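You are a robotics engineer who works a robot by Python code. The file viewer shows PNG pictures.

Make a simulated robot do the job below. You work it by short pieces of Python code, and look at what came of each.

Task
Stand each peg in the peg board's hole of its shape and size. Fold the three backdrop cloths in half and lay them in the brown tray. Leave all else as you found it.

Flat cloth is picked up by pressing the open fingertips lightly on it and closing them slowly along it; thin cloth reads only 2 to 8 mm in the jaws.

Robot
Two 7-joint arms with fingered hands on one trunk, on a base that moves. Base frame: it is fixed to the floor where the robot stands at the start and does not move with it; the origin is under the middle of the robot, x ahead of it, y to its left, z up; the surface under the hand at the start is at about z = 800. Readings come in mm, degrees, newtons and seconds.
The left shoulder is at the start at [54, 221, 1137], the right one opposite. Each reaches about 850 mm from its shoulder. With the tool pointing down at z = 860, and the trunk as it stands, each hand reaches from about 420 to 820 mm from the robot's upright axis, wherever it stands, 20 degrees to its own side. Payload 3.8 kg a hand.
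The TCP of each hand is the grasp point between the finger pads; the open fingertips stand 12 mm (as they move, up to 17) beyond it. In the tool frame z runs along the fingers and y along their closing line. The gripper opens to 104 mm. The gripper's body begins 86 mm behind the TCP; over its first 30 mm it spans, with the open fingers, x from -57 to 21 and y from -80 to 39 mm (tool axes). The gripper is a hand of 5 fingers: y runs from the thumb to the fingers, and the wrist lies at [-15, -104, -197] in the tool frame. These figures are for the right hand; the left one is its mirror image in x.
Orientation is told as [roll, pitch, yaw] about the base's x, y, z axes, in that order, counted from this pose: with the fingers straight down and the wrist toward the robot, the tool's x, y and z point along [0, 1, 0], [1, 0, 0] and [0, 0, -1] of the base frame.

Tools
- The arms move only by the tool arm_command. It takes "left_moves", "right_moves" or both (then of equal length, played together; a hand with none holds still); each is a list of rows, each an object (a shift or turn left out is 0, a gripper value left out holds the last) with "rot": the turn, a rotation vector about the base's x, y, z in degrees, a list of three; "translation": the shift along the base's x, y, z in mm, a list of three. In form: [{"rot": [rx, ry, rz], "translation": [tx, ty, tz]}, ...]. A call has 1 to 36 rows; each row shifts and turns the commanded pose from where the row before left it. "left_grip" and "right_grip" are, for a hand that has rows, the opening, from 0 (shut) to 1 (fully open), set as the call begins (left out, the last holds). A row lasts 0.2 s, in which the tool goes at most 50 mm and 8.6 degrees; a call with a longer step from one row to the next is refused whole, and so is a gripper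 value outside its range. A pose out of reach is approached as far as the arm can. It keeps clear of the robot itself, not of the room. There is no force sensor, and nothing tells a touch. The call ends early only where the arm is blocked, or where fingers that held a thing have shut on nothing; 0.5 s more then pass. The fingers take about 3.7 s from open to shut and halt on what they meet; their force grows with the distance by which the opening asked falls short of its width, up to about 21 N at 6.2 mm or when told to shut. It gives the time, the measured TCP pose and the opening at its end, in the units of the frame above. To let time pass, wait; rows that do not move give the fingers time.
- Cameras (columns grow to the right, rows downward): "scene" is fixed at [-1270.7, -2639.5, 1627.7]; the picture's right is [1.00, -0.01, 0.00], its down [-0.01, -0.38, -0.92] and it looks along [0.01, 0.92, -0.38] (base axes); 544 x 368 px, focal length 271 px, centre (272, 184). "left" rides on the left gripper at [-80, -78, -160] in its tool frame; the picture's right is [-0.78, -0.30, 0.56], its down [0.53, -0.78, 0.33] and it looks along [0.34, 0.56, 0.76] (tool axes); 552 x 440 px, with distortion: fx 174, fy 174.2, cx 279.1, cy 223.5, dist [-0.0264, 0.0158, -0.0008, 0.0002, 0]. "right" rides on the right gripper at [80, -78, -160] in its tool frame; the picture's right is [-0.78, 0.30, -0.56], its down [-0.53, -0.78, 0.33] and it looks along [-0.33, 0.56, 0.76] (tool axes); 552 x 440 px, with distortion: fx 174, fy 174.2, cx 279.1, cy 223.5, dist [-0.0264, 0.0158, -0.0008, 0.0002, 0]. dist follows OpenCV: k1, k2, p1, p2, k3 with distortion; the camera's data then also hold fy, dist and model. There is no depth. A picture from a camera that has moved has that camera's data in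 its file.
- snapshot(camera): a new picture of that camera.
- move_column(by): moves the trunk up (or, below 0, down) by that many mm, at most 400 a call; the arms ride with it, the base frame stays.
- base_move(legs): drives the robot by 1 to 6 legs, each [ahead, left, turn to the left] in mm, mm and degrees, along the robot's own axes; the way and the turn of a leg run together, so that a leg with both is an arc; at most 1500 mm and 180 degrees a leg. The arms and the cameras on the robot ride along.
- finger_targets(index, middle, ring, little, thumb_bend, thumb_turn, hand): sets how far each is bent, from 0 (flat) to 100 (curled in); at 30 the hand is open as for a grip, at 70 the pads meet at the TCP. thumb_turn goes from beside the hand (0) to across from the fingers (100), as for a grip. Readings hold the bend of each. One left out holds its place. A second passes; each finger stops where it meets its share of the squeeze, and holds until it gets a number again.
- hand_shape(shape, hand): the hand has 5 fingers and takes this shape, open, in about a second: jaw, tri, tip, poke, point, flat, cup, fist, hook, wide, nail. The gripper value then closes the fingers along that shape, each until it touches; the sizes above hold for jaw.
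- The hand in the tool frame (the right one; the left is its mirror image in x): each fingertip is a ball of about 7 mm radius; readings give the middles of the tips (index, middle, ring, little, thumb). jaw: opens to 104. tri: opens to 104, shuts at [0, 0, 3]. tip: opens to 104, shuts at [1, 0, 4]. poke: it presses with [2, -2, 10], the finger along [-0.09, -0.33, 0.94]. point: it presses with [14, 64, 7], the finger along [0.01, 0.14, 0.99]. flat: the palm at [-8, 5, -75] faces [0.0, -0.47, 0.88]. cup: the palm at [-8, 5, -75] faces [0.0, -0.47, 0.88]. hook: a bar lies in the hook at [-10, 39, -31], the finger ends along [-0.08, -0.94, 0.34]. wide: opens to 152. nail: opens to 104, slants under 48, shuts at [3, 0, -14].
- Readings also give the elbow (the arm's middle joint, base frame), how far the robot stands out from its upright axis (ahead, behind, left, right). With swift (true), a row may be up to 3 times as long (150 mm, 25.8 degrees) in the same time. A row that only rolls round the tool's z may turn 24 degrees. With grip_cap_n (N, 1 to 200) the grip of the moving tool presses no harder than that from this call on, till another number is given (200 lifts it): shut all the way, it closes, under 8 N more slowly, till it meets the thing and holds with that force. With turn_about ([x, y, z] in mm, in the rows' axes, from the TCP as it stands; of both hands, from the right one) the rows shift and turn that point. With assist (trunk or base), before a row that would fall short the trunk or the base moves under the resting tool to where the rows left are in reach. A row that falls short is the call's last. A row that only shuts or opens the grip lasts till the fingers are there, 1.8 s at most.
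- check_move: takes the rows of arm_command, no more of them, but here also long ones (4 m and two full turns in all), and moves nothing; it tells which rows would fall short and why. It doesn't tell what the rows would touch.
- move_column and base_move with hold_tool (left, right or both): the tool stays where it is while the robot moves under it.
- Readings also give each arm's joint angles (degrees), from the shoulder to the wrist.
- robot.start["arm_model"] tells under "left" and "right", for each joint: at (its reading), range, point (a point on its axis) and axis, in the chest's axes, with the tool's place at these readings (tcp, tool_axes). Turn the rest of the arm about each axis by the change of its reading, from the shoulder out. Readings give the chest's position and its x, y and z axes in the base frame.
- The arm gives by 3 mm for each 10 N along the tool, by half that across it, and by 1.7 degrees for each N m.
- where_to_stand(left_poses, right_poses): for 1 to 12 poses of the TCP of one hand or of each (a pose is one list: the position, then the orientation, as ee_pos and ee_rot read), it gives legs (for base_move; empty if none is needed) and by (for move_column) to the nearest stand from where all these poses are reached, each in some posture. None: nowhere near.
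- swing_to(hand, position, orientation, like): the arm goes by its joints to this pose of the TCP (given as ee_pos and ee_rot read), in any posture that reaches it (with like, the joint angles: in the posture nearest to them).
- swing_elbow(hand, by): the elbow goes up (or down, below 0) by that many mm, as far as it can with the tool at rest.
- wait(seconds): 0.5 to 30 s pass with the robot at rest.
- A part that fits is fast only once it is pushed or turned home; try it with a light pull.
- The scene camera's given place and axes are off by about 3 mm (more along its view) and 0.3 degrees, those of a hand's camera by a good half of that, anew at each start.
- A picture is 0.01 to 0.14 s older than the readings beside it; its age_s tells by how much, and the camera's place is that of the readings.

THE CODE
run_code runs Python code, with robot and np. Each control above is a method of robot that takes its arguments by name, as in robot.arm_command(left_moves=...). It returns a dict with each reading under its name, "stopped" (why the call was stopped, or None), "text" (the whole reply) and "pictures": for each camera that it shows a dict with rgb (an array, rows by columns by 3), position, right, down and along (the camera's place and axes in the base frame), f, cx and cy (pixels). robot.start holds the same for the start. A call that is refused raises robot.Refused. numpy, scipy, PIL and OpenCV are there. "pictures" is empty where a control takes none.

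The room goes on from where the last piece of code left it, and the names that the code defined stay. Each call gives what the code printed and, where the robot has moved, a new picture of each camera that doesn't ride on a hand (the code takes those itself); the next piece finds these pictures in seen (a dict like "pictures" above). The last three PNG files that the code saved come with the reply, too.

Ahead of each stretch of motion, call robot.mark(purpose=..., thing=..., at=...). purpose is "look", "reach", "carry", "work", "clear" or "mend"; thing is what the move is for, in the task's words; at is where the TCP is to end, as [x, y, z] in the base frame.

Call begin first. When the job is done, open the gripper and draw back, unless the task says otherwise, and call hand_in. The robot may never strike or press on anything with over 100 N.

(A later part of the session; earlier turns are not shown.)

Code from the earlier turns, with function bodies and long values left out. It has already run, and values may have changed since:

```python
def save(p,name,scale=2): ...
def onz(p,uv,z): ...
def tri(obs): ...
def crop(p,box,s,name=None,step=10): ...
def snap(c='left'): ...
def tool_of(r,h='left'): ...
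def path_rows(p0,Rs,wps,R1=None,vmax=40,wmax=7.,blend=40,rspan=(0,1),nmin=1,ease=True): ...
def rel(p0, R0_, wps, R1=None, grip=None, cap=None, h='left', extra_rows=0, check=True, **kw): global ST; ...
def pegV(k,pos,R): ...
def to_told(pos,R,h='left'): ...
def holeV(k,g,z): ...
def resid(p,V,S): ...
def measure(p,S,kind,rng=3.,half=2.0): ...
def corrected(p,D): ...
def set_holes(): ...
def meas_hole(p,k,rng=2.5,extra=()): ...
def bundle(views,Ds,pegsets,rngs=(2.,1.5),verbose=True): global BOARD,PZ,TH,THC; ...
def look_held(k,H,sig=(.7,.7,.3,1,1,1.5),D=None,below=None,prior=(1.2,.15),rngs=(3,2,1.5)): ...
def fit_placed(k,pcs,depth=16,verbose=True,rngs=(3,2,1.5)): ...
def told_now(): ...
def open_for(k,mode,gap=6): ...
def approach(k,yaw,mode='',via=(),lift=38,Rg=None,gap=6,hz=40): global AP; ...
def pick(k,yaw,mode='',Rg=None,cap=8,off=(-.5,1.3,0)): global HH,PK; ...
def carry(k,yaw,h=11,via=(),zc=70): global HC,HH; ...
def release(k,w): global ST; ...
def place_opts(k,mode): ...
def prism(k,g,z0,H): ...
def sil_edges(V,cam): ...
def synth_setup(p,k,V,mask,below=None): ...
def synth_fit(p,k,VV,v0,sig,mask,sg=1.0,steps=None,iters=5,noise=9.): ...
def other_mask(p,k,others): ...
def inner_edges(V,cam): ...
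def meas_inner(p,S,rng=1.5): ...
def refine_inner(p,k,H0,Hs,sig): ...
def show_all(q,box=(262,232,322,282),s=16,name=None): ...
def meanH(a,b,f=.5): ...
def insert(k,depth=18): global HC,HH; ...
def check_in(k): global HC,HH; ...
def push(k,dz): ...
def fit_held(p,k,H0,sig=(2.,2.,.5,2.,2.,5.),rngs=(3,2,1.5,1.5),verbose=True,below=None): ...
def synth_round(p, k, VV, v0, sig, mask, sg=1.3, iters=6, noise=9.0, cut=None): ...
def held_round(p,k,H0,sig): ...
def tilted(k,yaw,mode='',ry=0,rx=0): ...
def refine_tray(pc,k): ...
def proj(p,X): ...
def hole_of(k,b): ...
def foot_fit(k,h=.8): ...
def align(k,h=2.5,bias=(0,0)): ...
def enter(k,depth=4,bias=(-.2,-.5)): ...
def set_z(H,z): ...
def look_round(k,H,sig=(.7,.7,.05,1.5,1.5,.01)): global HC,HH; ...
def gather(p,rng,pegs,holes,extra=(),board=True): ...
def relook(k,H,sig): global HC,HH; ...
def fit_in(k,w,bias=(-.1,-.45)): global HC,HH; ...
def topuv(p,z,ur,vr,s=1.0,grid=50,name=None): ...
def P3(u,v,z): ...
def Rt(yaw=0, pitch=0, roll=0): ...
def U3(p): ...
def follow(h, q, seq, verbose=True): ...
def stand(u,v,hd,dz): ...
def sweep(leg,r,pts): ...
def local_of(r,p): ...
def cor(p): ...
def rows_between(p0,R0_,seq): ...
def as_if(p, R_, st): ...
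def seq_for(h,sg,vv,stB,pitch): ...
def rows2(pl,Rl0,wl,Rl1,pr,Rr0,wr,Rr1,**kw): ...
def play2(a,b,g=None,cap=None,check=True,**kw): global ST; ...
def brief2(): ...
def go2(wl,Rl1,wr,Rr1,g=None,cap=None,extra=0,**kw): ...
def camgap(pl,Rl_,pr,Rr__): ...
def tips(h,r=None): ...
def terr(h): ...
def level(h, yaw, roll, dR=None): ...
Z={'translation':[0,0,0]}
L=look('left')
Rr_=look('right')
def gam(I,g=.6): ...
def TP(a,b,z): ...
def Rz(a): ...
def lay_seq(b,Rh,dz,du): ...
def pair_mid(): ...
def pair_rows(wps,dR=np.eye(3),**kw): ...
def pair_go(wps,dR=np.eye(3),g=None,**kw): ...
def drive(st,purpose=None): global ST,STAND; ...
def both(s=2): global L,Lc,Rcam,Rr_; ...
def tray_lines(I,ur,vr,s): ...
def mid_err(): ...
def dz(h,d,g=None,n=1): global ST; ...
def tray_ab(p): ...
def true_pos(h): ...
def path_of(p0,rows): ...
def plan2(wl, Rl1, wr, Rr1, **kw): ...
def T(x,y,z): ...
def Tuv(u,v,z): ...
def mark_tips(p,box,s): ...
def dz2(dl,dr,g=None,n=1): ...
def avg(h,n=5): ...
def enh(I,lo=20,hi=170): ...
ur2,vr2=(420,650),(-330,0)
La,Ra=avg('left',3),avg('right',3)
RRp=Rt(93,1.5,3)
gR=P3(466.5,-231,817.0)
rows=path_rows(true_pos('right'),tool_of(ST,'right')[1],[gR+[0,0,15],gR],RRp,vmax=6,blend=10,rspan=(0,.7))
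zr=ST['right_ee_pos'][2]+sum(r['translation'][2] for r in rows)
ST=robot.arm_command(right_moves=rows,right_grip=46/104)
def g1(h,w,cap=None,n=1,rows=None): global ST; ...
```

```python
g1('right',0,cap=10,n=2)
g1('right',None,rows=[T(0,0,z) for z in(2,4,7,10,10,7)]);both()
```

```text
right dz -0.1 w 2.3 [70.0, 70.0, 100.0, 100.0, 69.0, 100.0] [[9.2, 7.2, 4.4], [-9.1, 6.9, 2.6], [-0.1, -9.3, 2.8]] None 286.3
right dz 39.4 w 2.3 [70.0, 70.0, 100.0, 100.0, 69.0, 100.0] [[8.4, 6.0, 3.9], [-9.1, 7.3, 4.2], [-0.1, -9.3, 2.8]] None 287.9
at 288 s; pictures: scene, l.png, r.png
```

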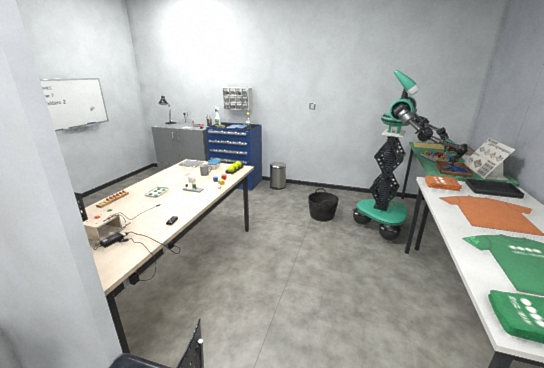

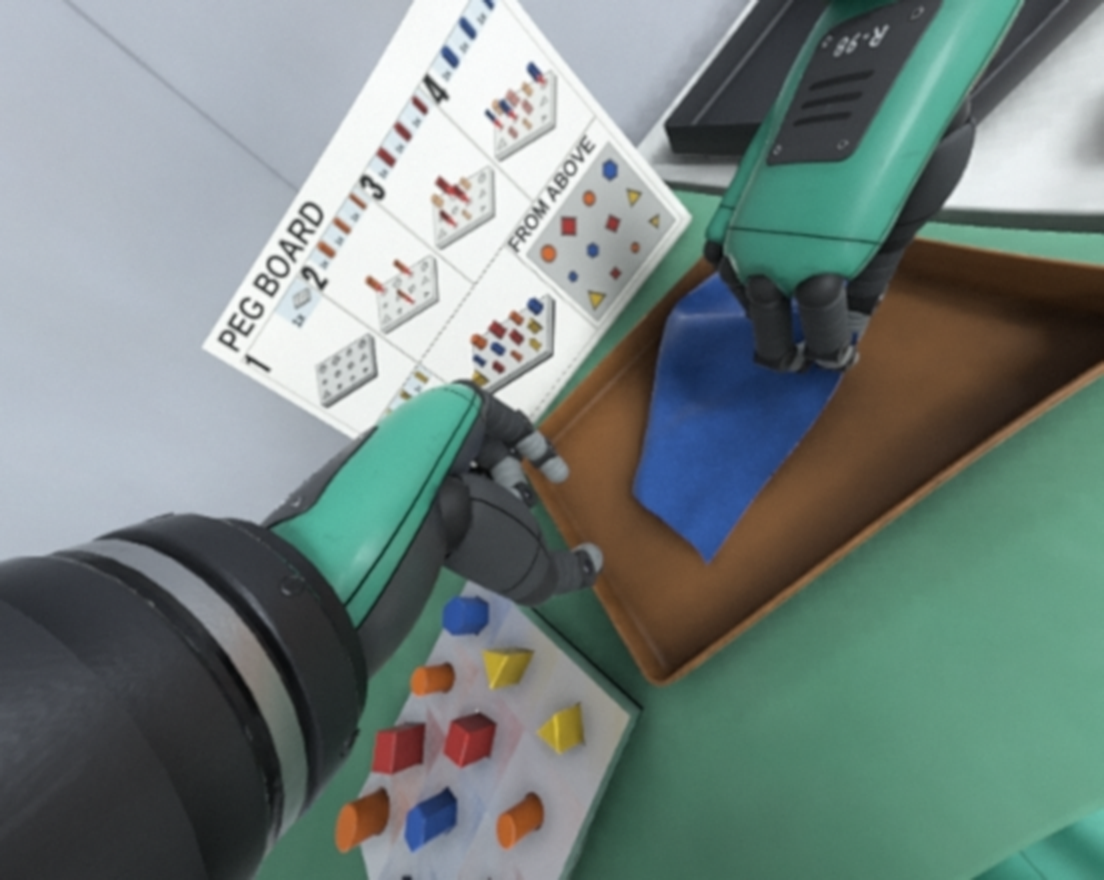

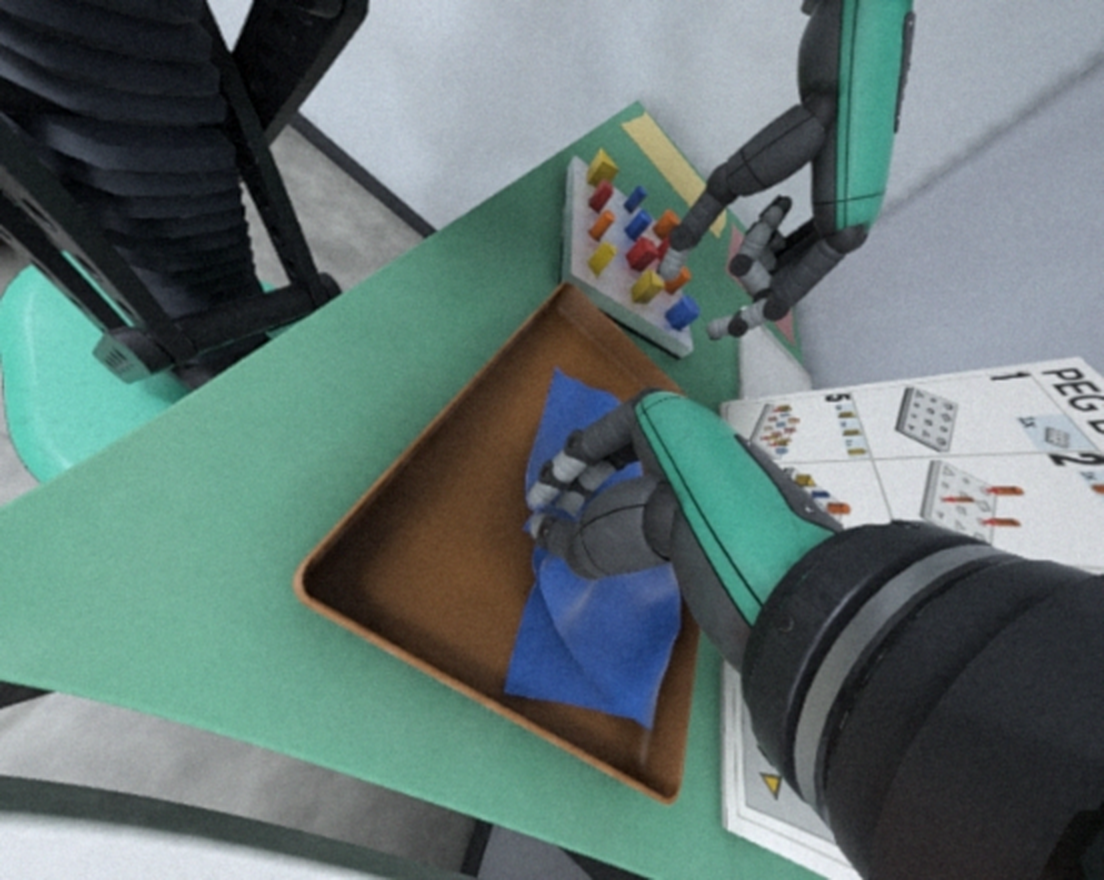

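```python
robot.mark(purpose='mend',thing='blue backdrop cloth',at=[float(v) for v in P3(480,-215,1110)])
rel(true_pos('right'),tool_of(ST,'right')[1],[P3(462,-235,950),P3(480,-215,1110)],Rt(80,1.5,0),h='right',vmax=25)
ST=robot.hand_shape(shape='tri',hand='left');both()
S=snap('scene');crop(S,(400,90,500,190),9,'s.png');
```

```text
t 290.8 right [383.0, -360.5, 1107.3] [0.2, -1.5, 61.5] w 2.3 q [61.0, 34.0, -48.5, 82.6, 93.1, -85.7, -53.1] elb [27.1, -462.1, 1213.0] chest z 1322.6
at 293 s; pictures: scene, l.png, r.png, s.png
```

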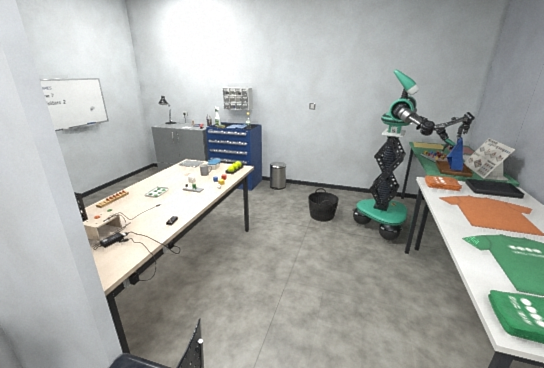

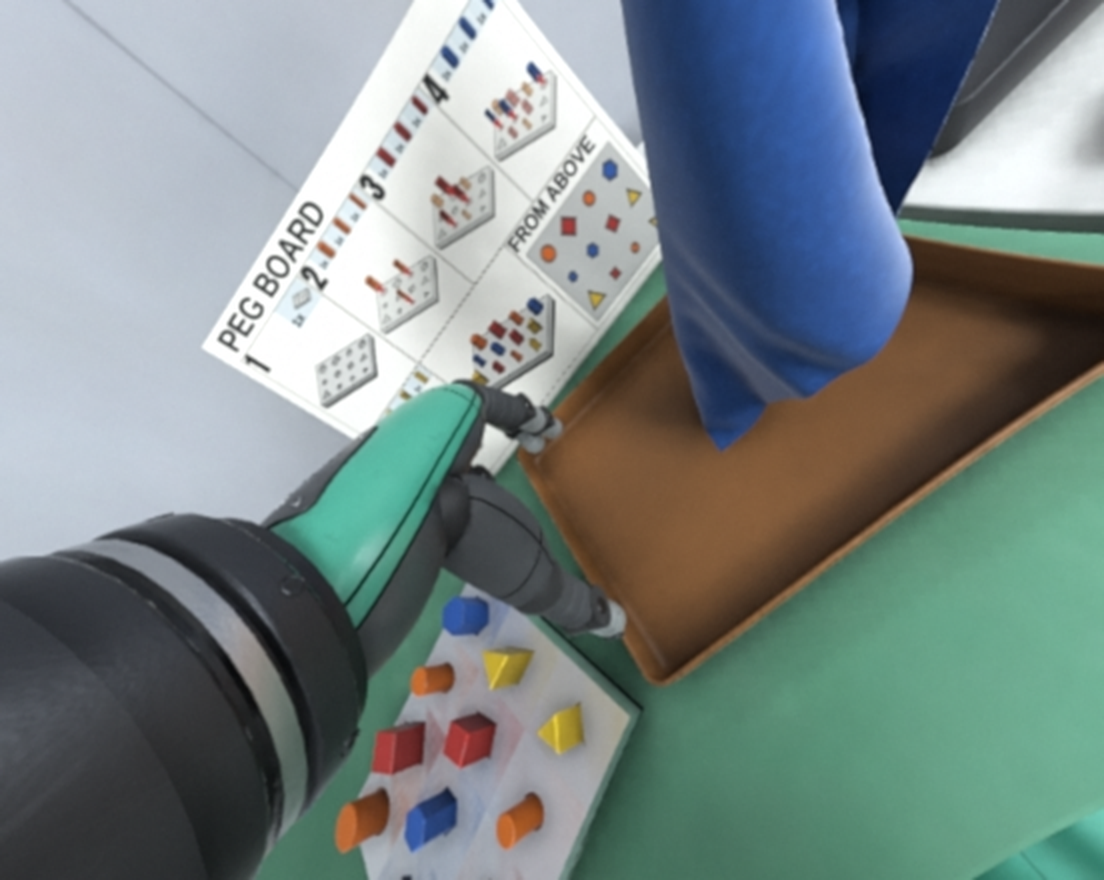

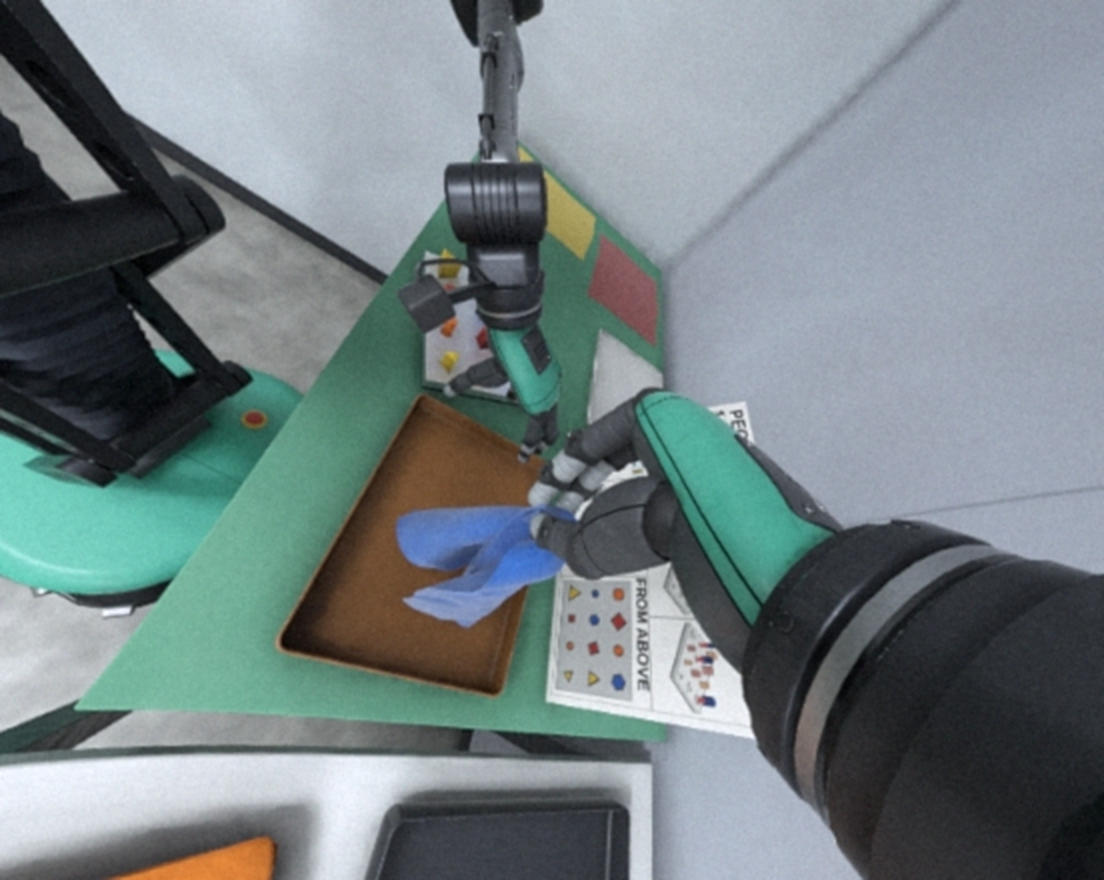

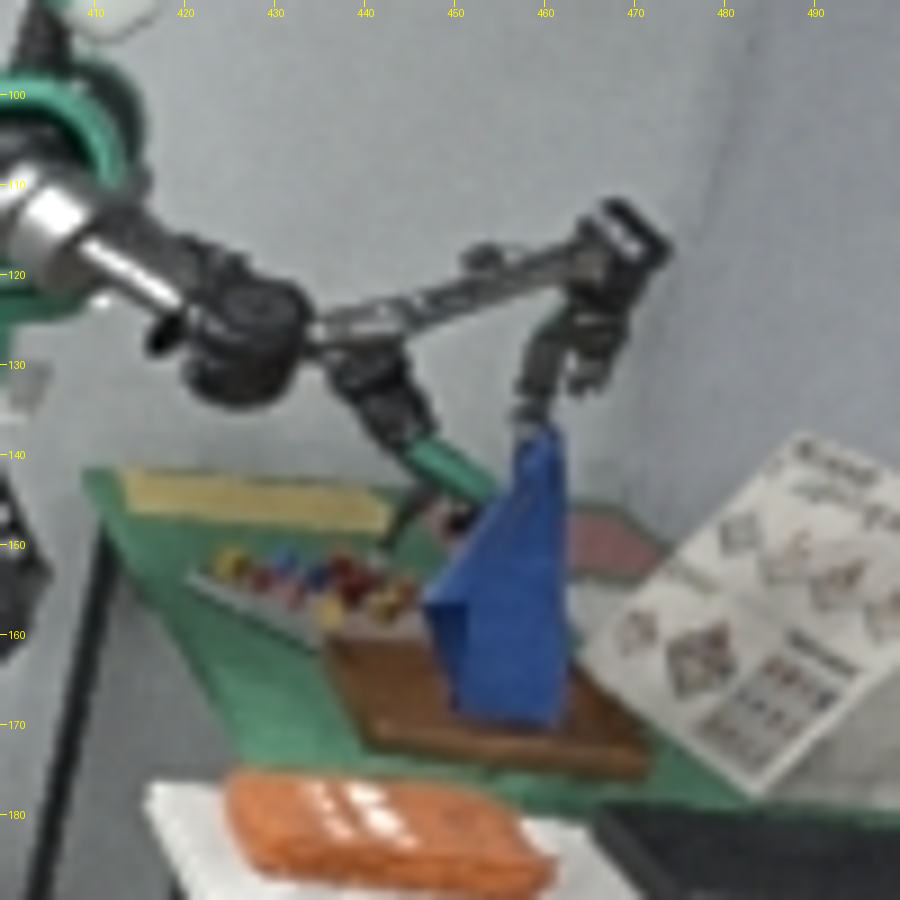

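```python
La,Ra=avg('left',5),avg('right',5)
gam(crop(La,(300,0,510,240),5),.55).save('a.png');gam(crop(Ra,(185,235,305,325),11),.8).save('b.png')
print(U3(La['position']),U3(Ra['position']),U3(true_pos('right')))
```

```text
[ 381.52 -102.84 1080.96] [ 386.71 -285.31 1268.71] [ 477.62 -214.97 1109.05]
at 296 s; pictures: a.png, b.png
```

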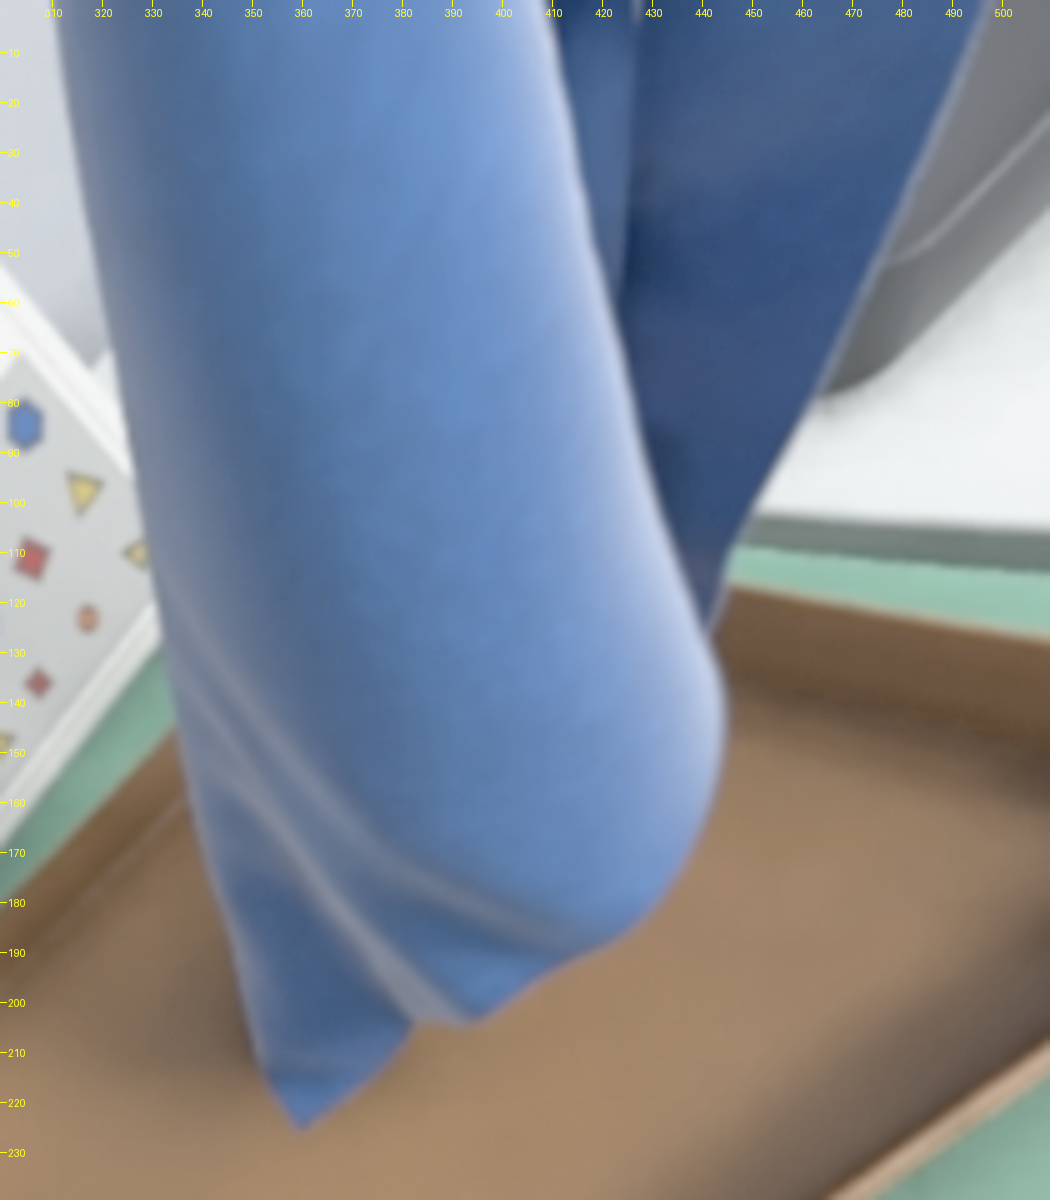

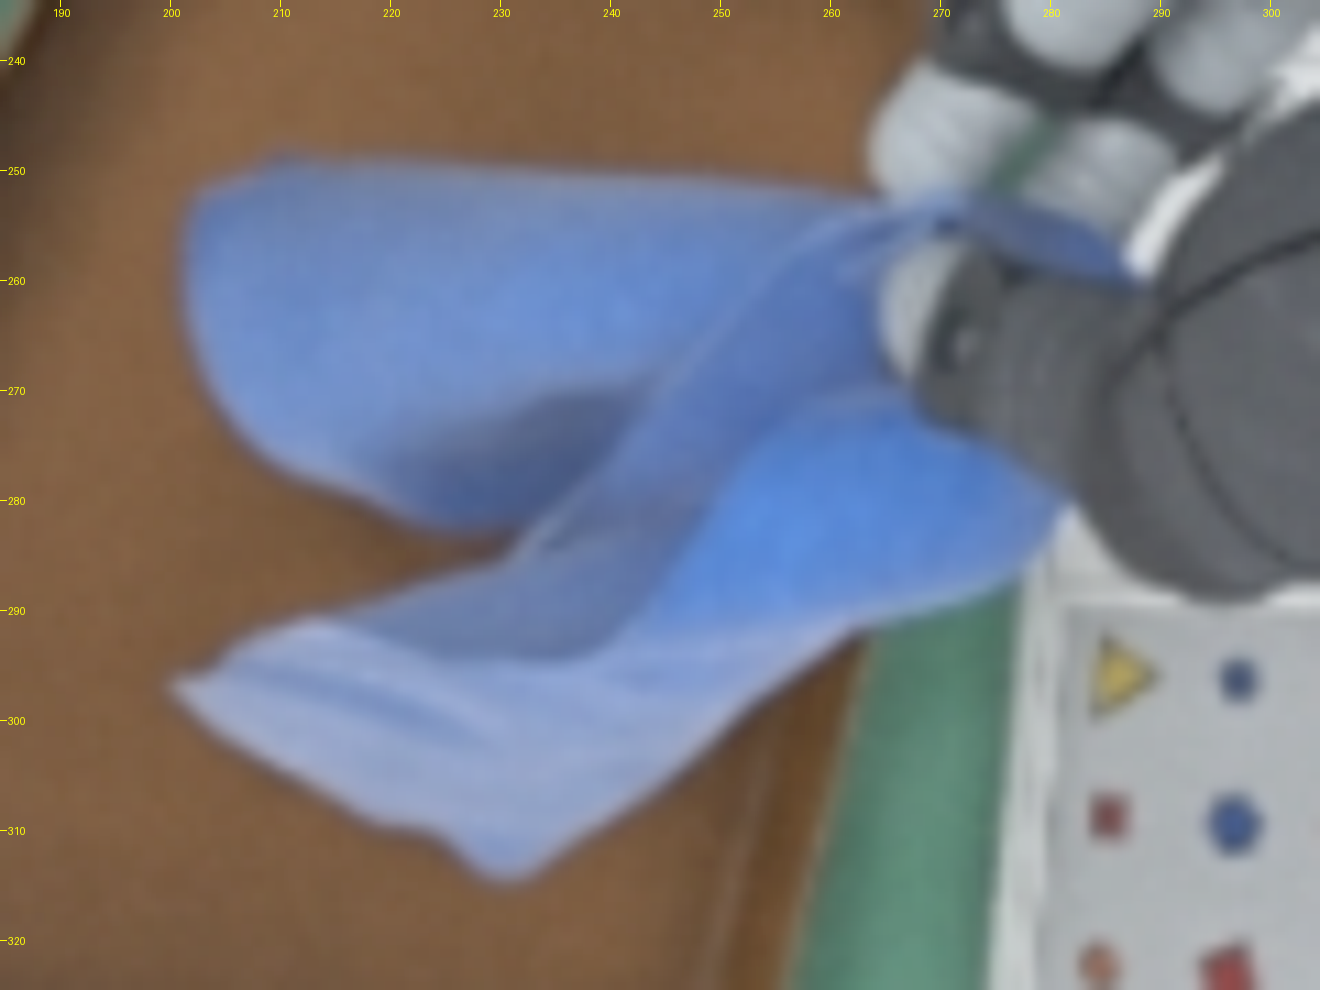

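```python
Sa=dict(S);Sa['rgb']=np.mean([snap('scene')['rgb'] for _ in range(6)],0).round().astype(np.uint8)
gam(crop(Sa,(435,128,480,180),20,step=5),.7).save('s.png')
for nm,obs in{'FL':[(La,(360,225.5)),(Ra,(209,248))],'lobe':[(La,(444,142)),(Ra,(201,260))],'FR':[(Sa,(462,170)),(Ra,(231,314.5))],'apex':[(Sa,(450,169)),(Ra,(200,297))],'apex2':[(Sa,(446.7,156.6)),(Ra,(200,297))],'lobe2':[(Sa,(446.7,156.6)),(Ra,(201,260))],'NL':[(Sa,(451.5,157)),(Ra,(226,283))]}.items():
    X_,r_=tri([(p,np.array(q,float)) for p,q in obs]);print(nm,U3(X_).round(),r_)
print(U3(onz(La,np.array((360,225.5)),805)).round(),[U3(onz(Ra,np.array(q,float),805)).round() for q in((200,297),(231,314.5))])
```

```text
FL [ 459. -141.  854.] [array([10.8,  2.7]), array([ 5.6, -0.9])]
lobe [ 432. -202.  946.] [array([4.4, 0.6]), array([1.5, 0.1])]
FR [ 541. -271.  842.] [array([ 0.9, -0.1]), array([-2.6, -1.2])]
apex [ 460. -249.  834.] [array([1.4, 0. ]), array([-4.4, -2.3])]
apex2 [ 424. -254.  948.] [array([ 3.4, -0. ]), array([-14.6,  -7.4])]
lobe2 [ 423. -197.  930.] [array([1.1, 0.1]), array([-4.1, -2.6])]
NL [ 465. -224.  941.] [array([ 2.8, -0.2]), array([-10.3,  -5.1])]
[ 491. -143.  805.] [array([ 477., -249.,  805.]), array([ 562., -271.,  805.])]
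at 298 s; pictures: s.png
```

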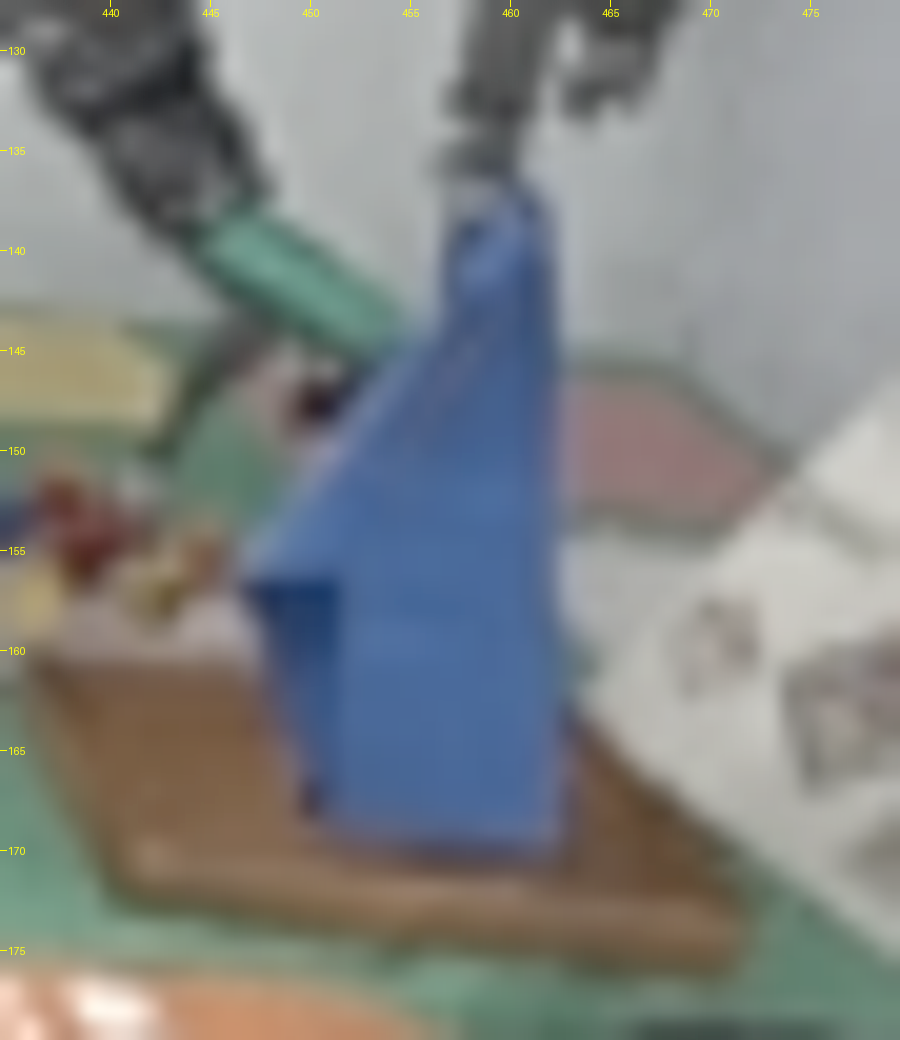

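```python
print([U3(onz(La,np.array(q,float),805)).round() for q in((360,225.5),(352,214),(372,217),(380,208))])
a,b=plan2([P3(478,-105,880)],Rt(-30,1.5,-3),[P3(520,-285,1030)],Rt(45,1.5,0),vmax=12)
robot.mark(purpose='mend',thing='blue backdrop cloth',at=[float(v) for v in P3(505,-165,814)])
play2(a,b,g=(30,None));La=avg('left',3);Ra=avg('right',3);save(La,'l.png');save(Ra,'r.png')
enh(topuv(La,805,(420,650),(-330,-40),4,grid=25)).save('a.png')
```

```text
[array([ 491., -143.,  805.]), array([ 514., -150.,  805.]), array([ 487., -164.,  805.]), array([ 488., -182.,  805.])]
span [247. 246. 245. 244. 243. 241. 240. 240. 239. 239. 238. 238. 238.]
left uvz [ 483.1 -105.2  886.2] rpy [-3.0, -1.5, -48.9] w 28.1 q [ 45.  30. -74.  94.  22. -55.  54.] elb [ 281.  273. 1136.] bend [59.0, 58.0, 95.0, 96.0, 59.0, 100.0]
right uvz [ 521.2 -288.4 1028.1] rpy [0.2, -1.4, 26.0] w 2.3 q [ 51.  40. -48.  83.  78. -65. -30.] elb [ 135. -449. 1187.] bend [70.0, 70.0, 100.0, 100.0, 69.0, 100.0]
t 300.7 chest z 1322.6 out [620.0, 380.0, 420.0, 470.0]
at 301 s; pictures: scene, l.png, r.png, a.png
```

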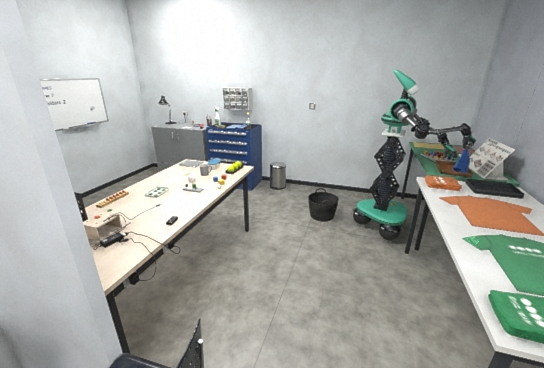

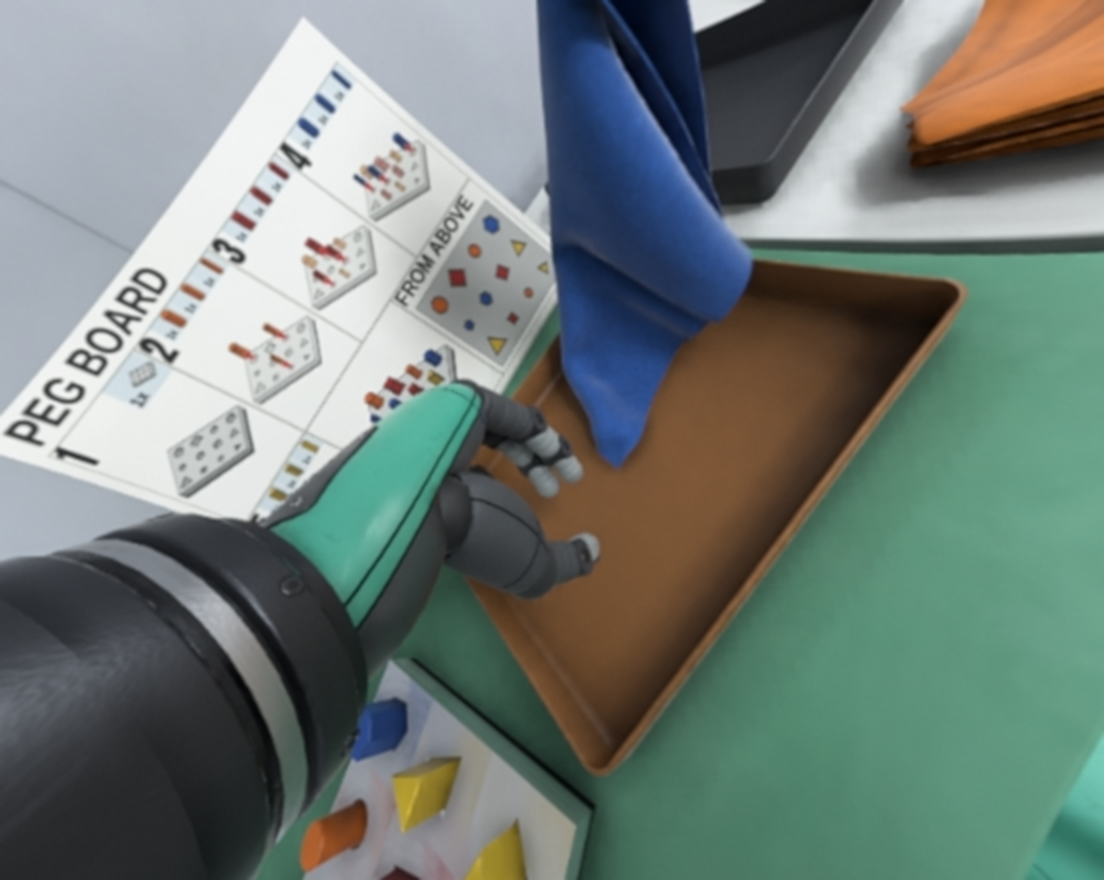

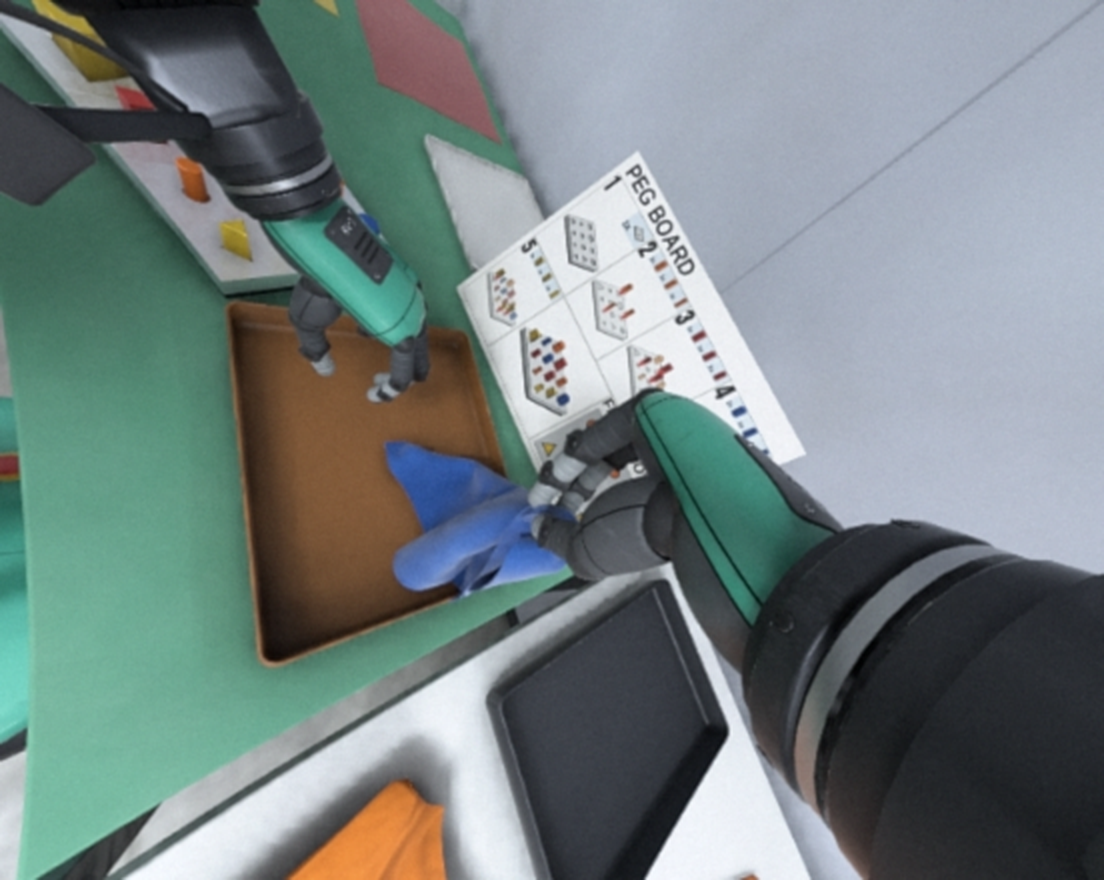

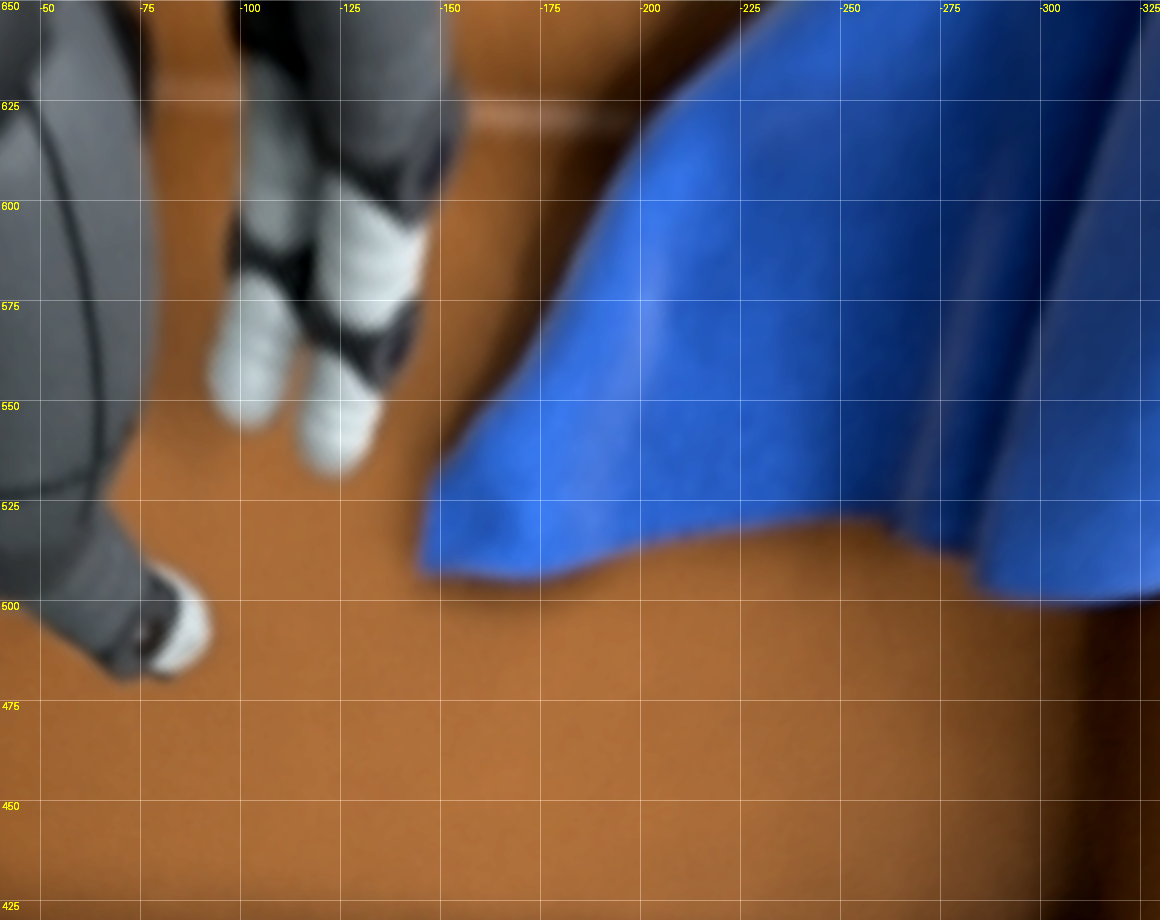

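```python
RLp=Rt(5,1.8,-3)
a,b=plan2([P3(532,-174,830),P3(532,-174,813.2)],RLp,[P3(522,-305,1015)],None,vmax=12,blend=15,rspan=(0,.8))
zl=ST['left_ee_pos'][2]+sum(r['translation'][2] for r in a);print(zl,np.linalg.norm(P3(532,-174,813)+RLp@[-80,-78,-160]-P3(522,-305,1015)))
play2(a,b);print('short',ST['left_ee_pos'][2]-zl,ST['left_fingertips']);both()
gam(crop(L,(240,190,360,310),8),.7).save('a.png')
```

```text
span [239. 238. 235. 233. 231. 229. 228. 227. 227. 228. 233. 238. 241.]
819.5077245114663 93.98642328238051
left uvz [ 538.8 -174.   820.3] rpy [-2.9, -1.9, -13.5] w 28.1 q [ 48.  -2. -76.  49.   6. -62.  87.] elb [ 272.  109. 1128.] bend [59.0, 58.0, 95.0, 96.0, 59.0, 100.0]
right uvz [ 521.5 -309.2 1012.6] rpy [0.1, -1.4, 26.1] w 2.3 q [ 51.  41. -48.  80.  80. -64. -35.] elb [ 131. -452. 1187.] bend [70.0, 70.0, 100.0, 100.0, 69.0, 100.0]
t 304.3 chest z 1321.6 out [620.0, 380.0, 330.0, 470.0] 
short 0.792275488533619 [[-9.1, 23.0, 4.0], [9.7, 22.6, 3.4], [24.9, -7.0, -54.8], [36.3, -7.7, -62.1], [0.5, -22.9, 2.9]]
at 304 s; pictures: scene, l.png, r.png, a.png
```

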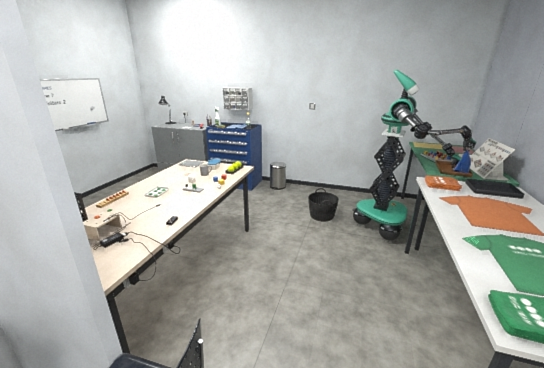

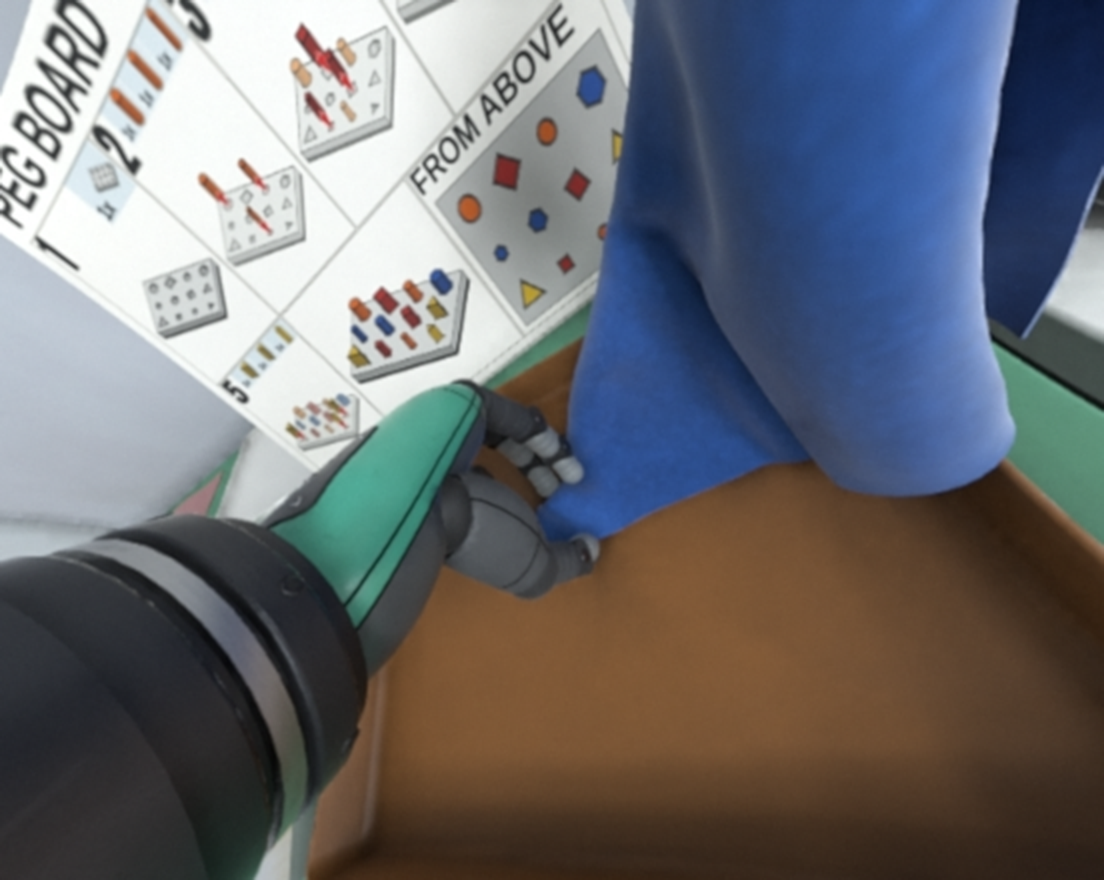

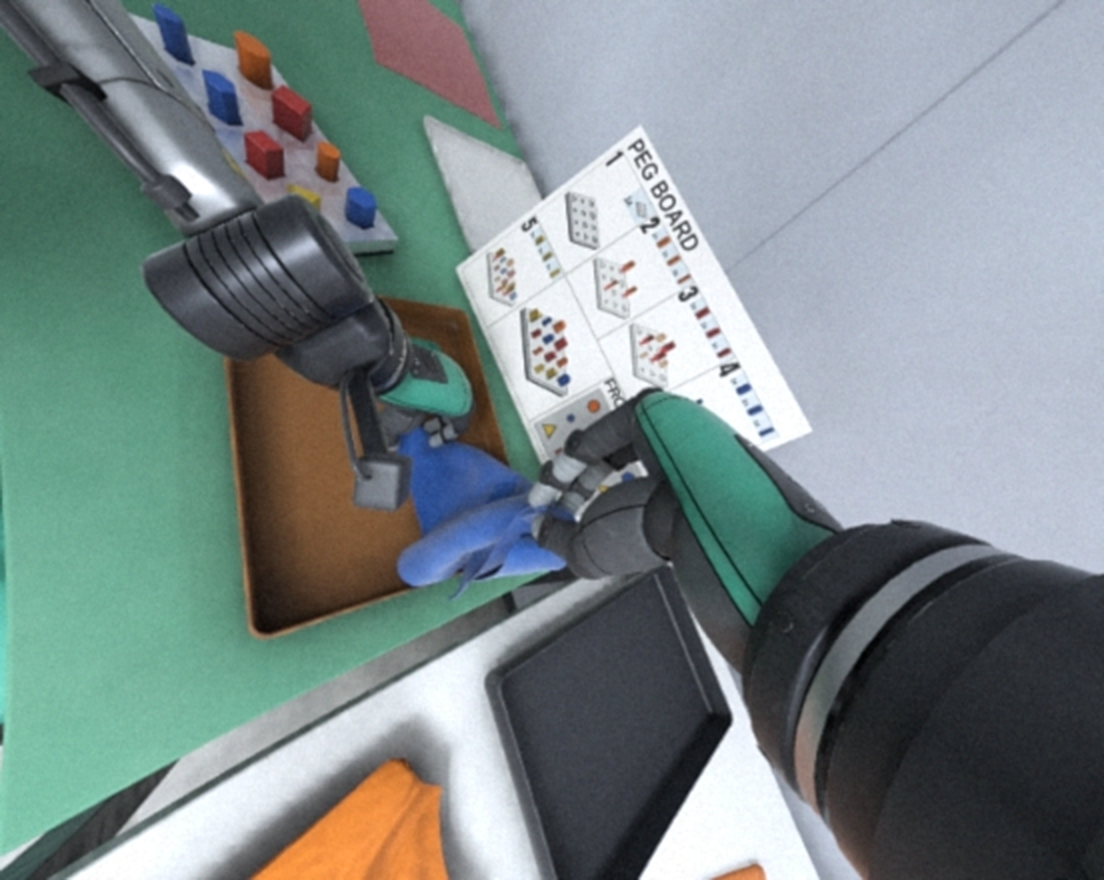

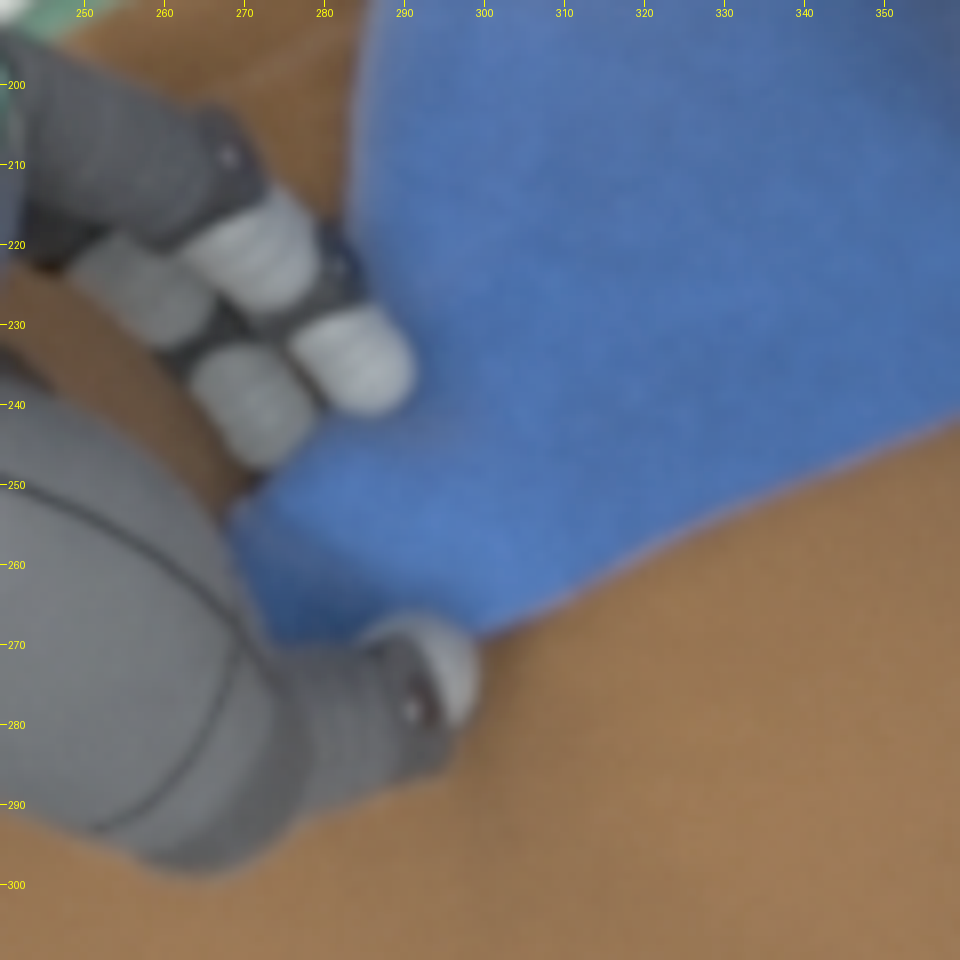

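```python
g1('left',7,cap=20,rows=[T(0,0,-.4)]+[Z]*3);both();gam(crop(L,(240,190,360,310),8),.7).save('a.png');print(ST['right_bend'],ST['right_gripper_width'])
```

```text
left dz -0.3 w 7.4 [69.0, 70.0, 100.0, 100.0, 69.0, 100.0] [[-9.5, 9.6, 2.1], [9.8, 8.6, 3.2], [0.0, -3.8, 0.8]] None 306.4
[70.0, 70.0, 100.0, 100.0, 69.0, 100.0] 2.3
at 306 s; pictures: scene, l.png, r.png, a.png
```

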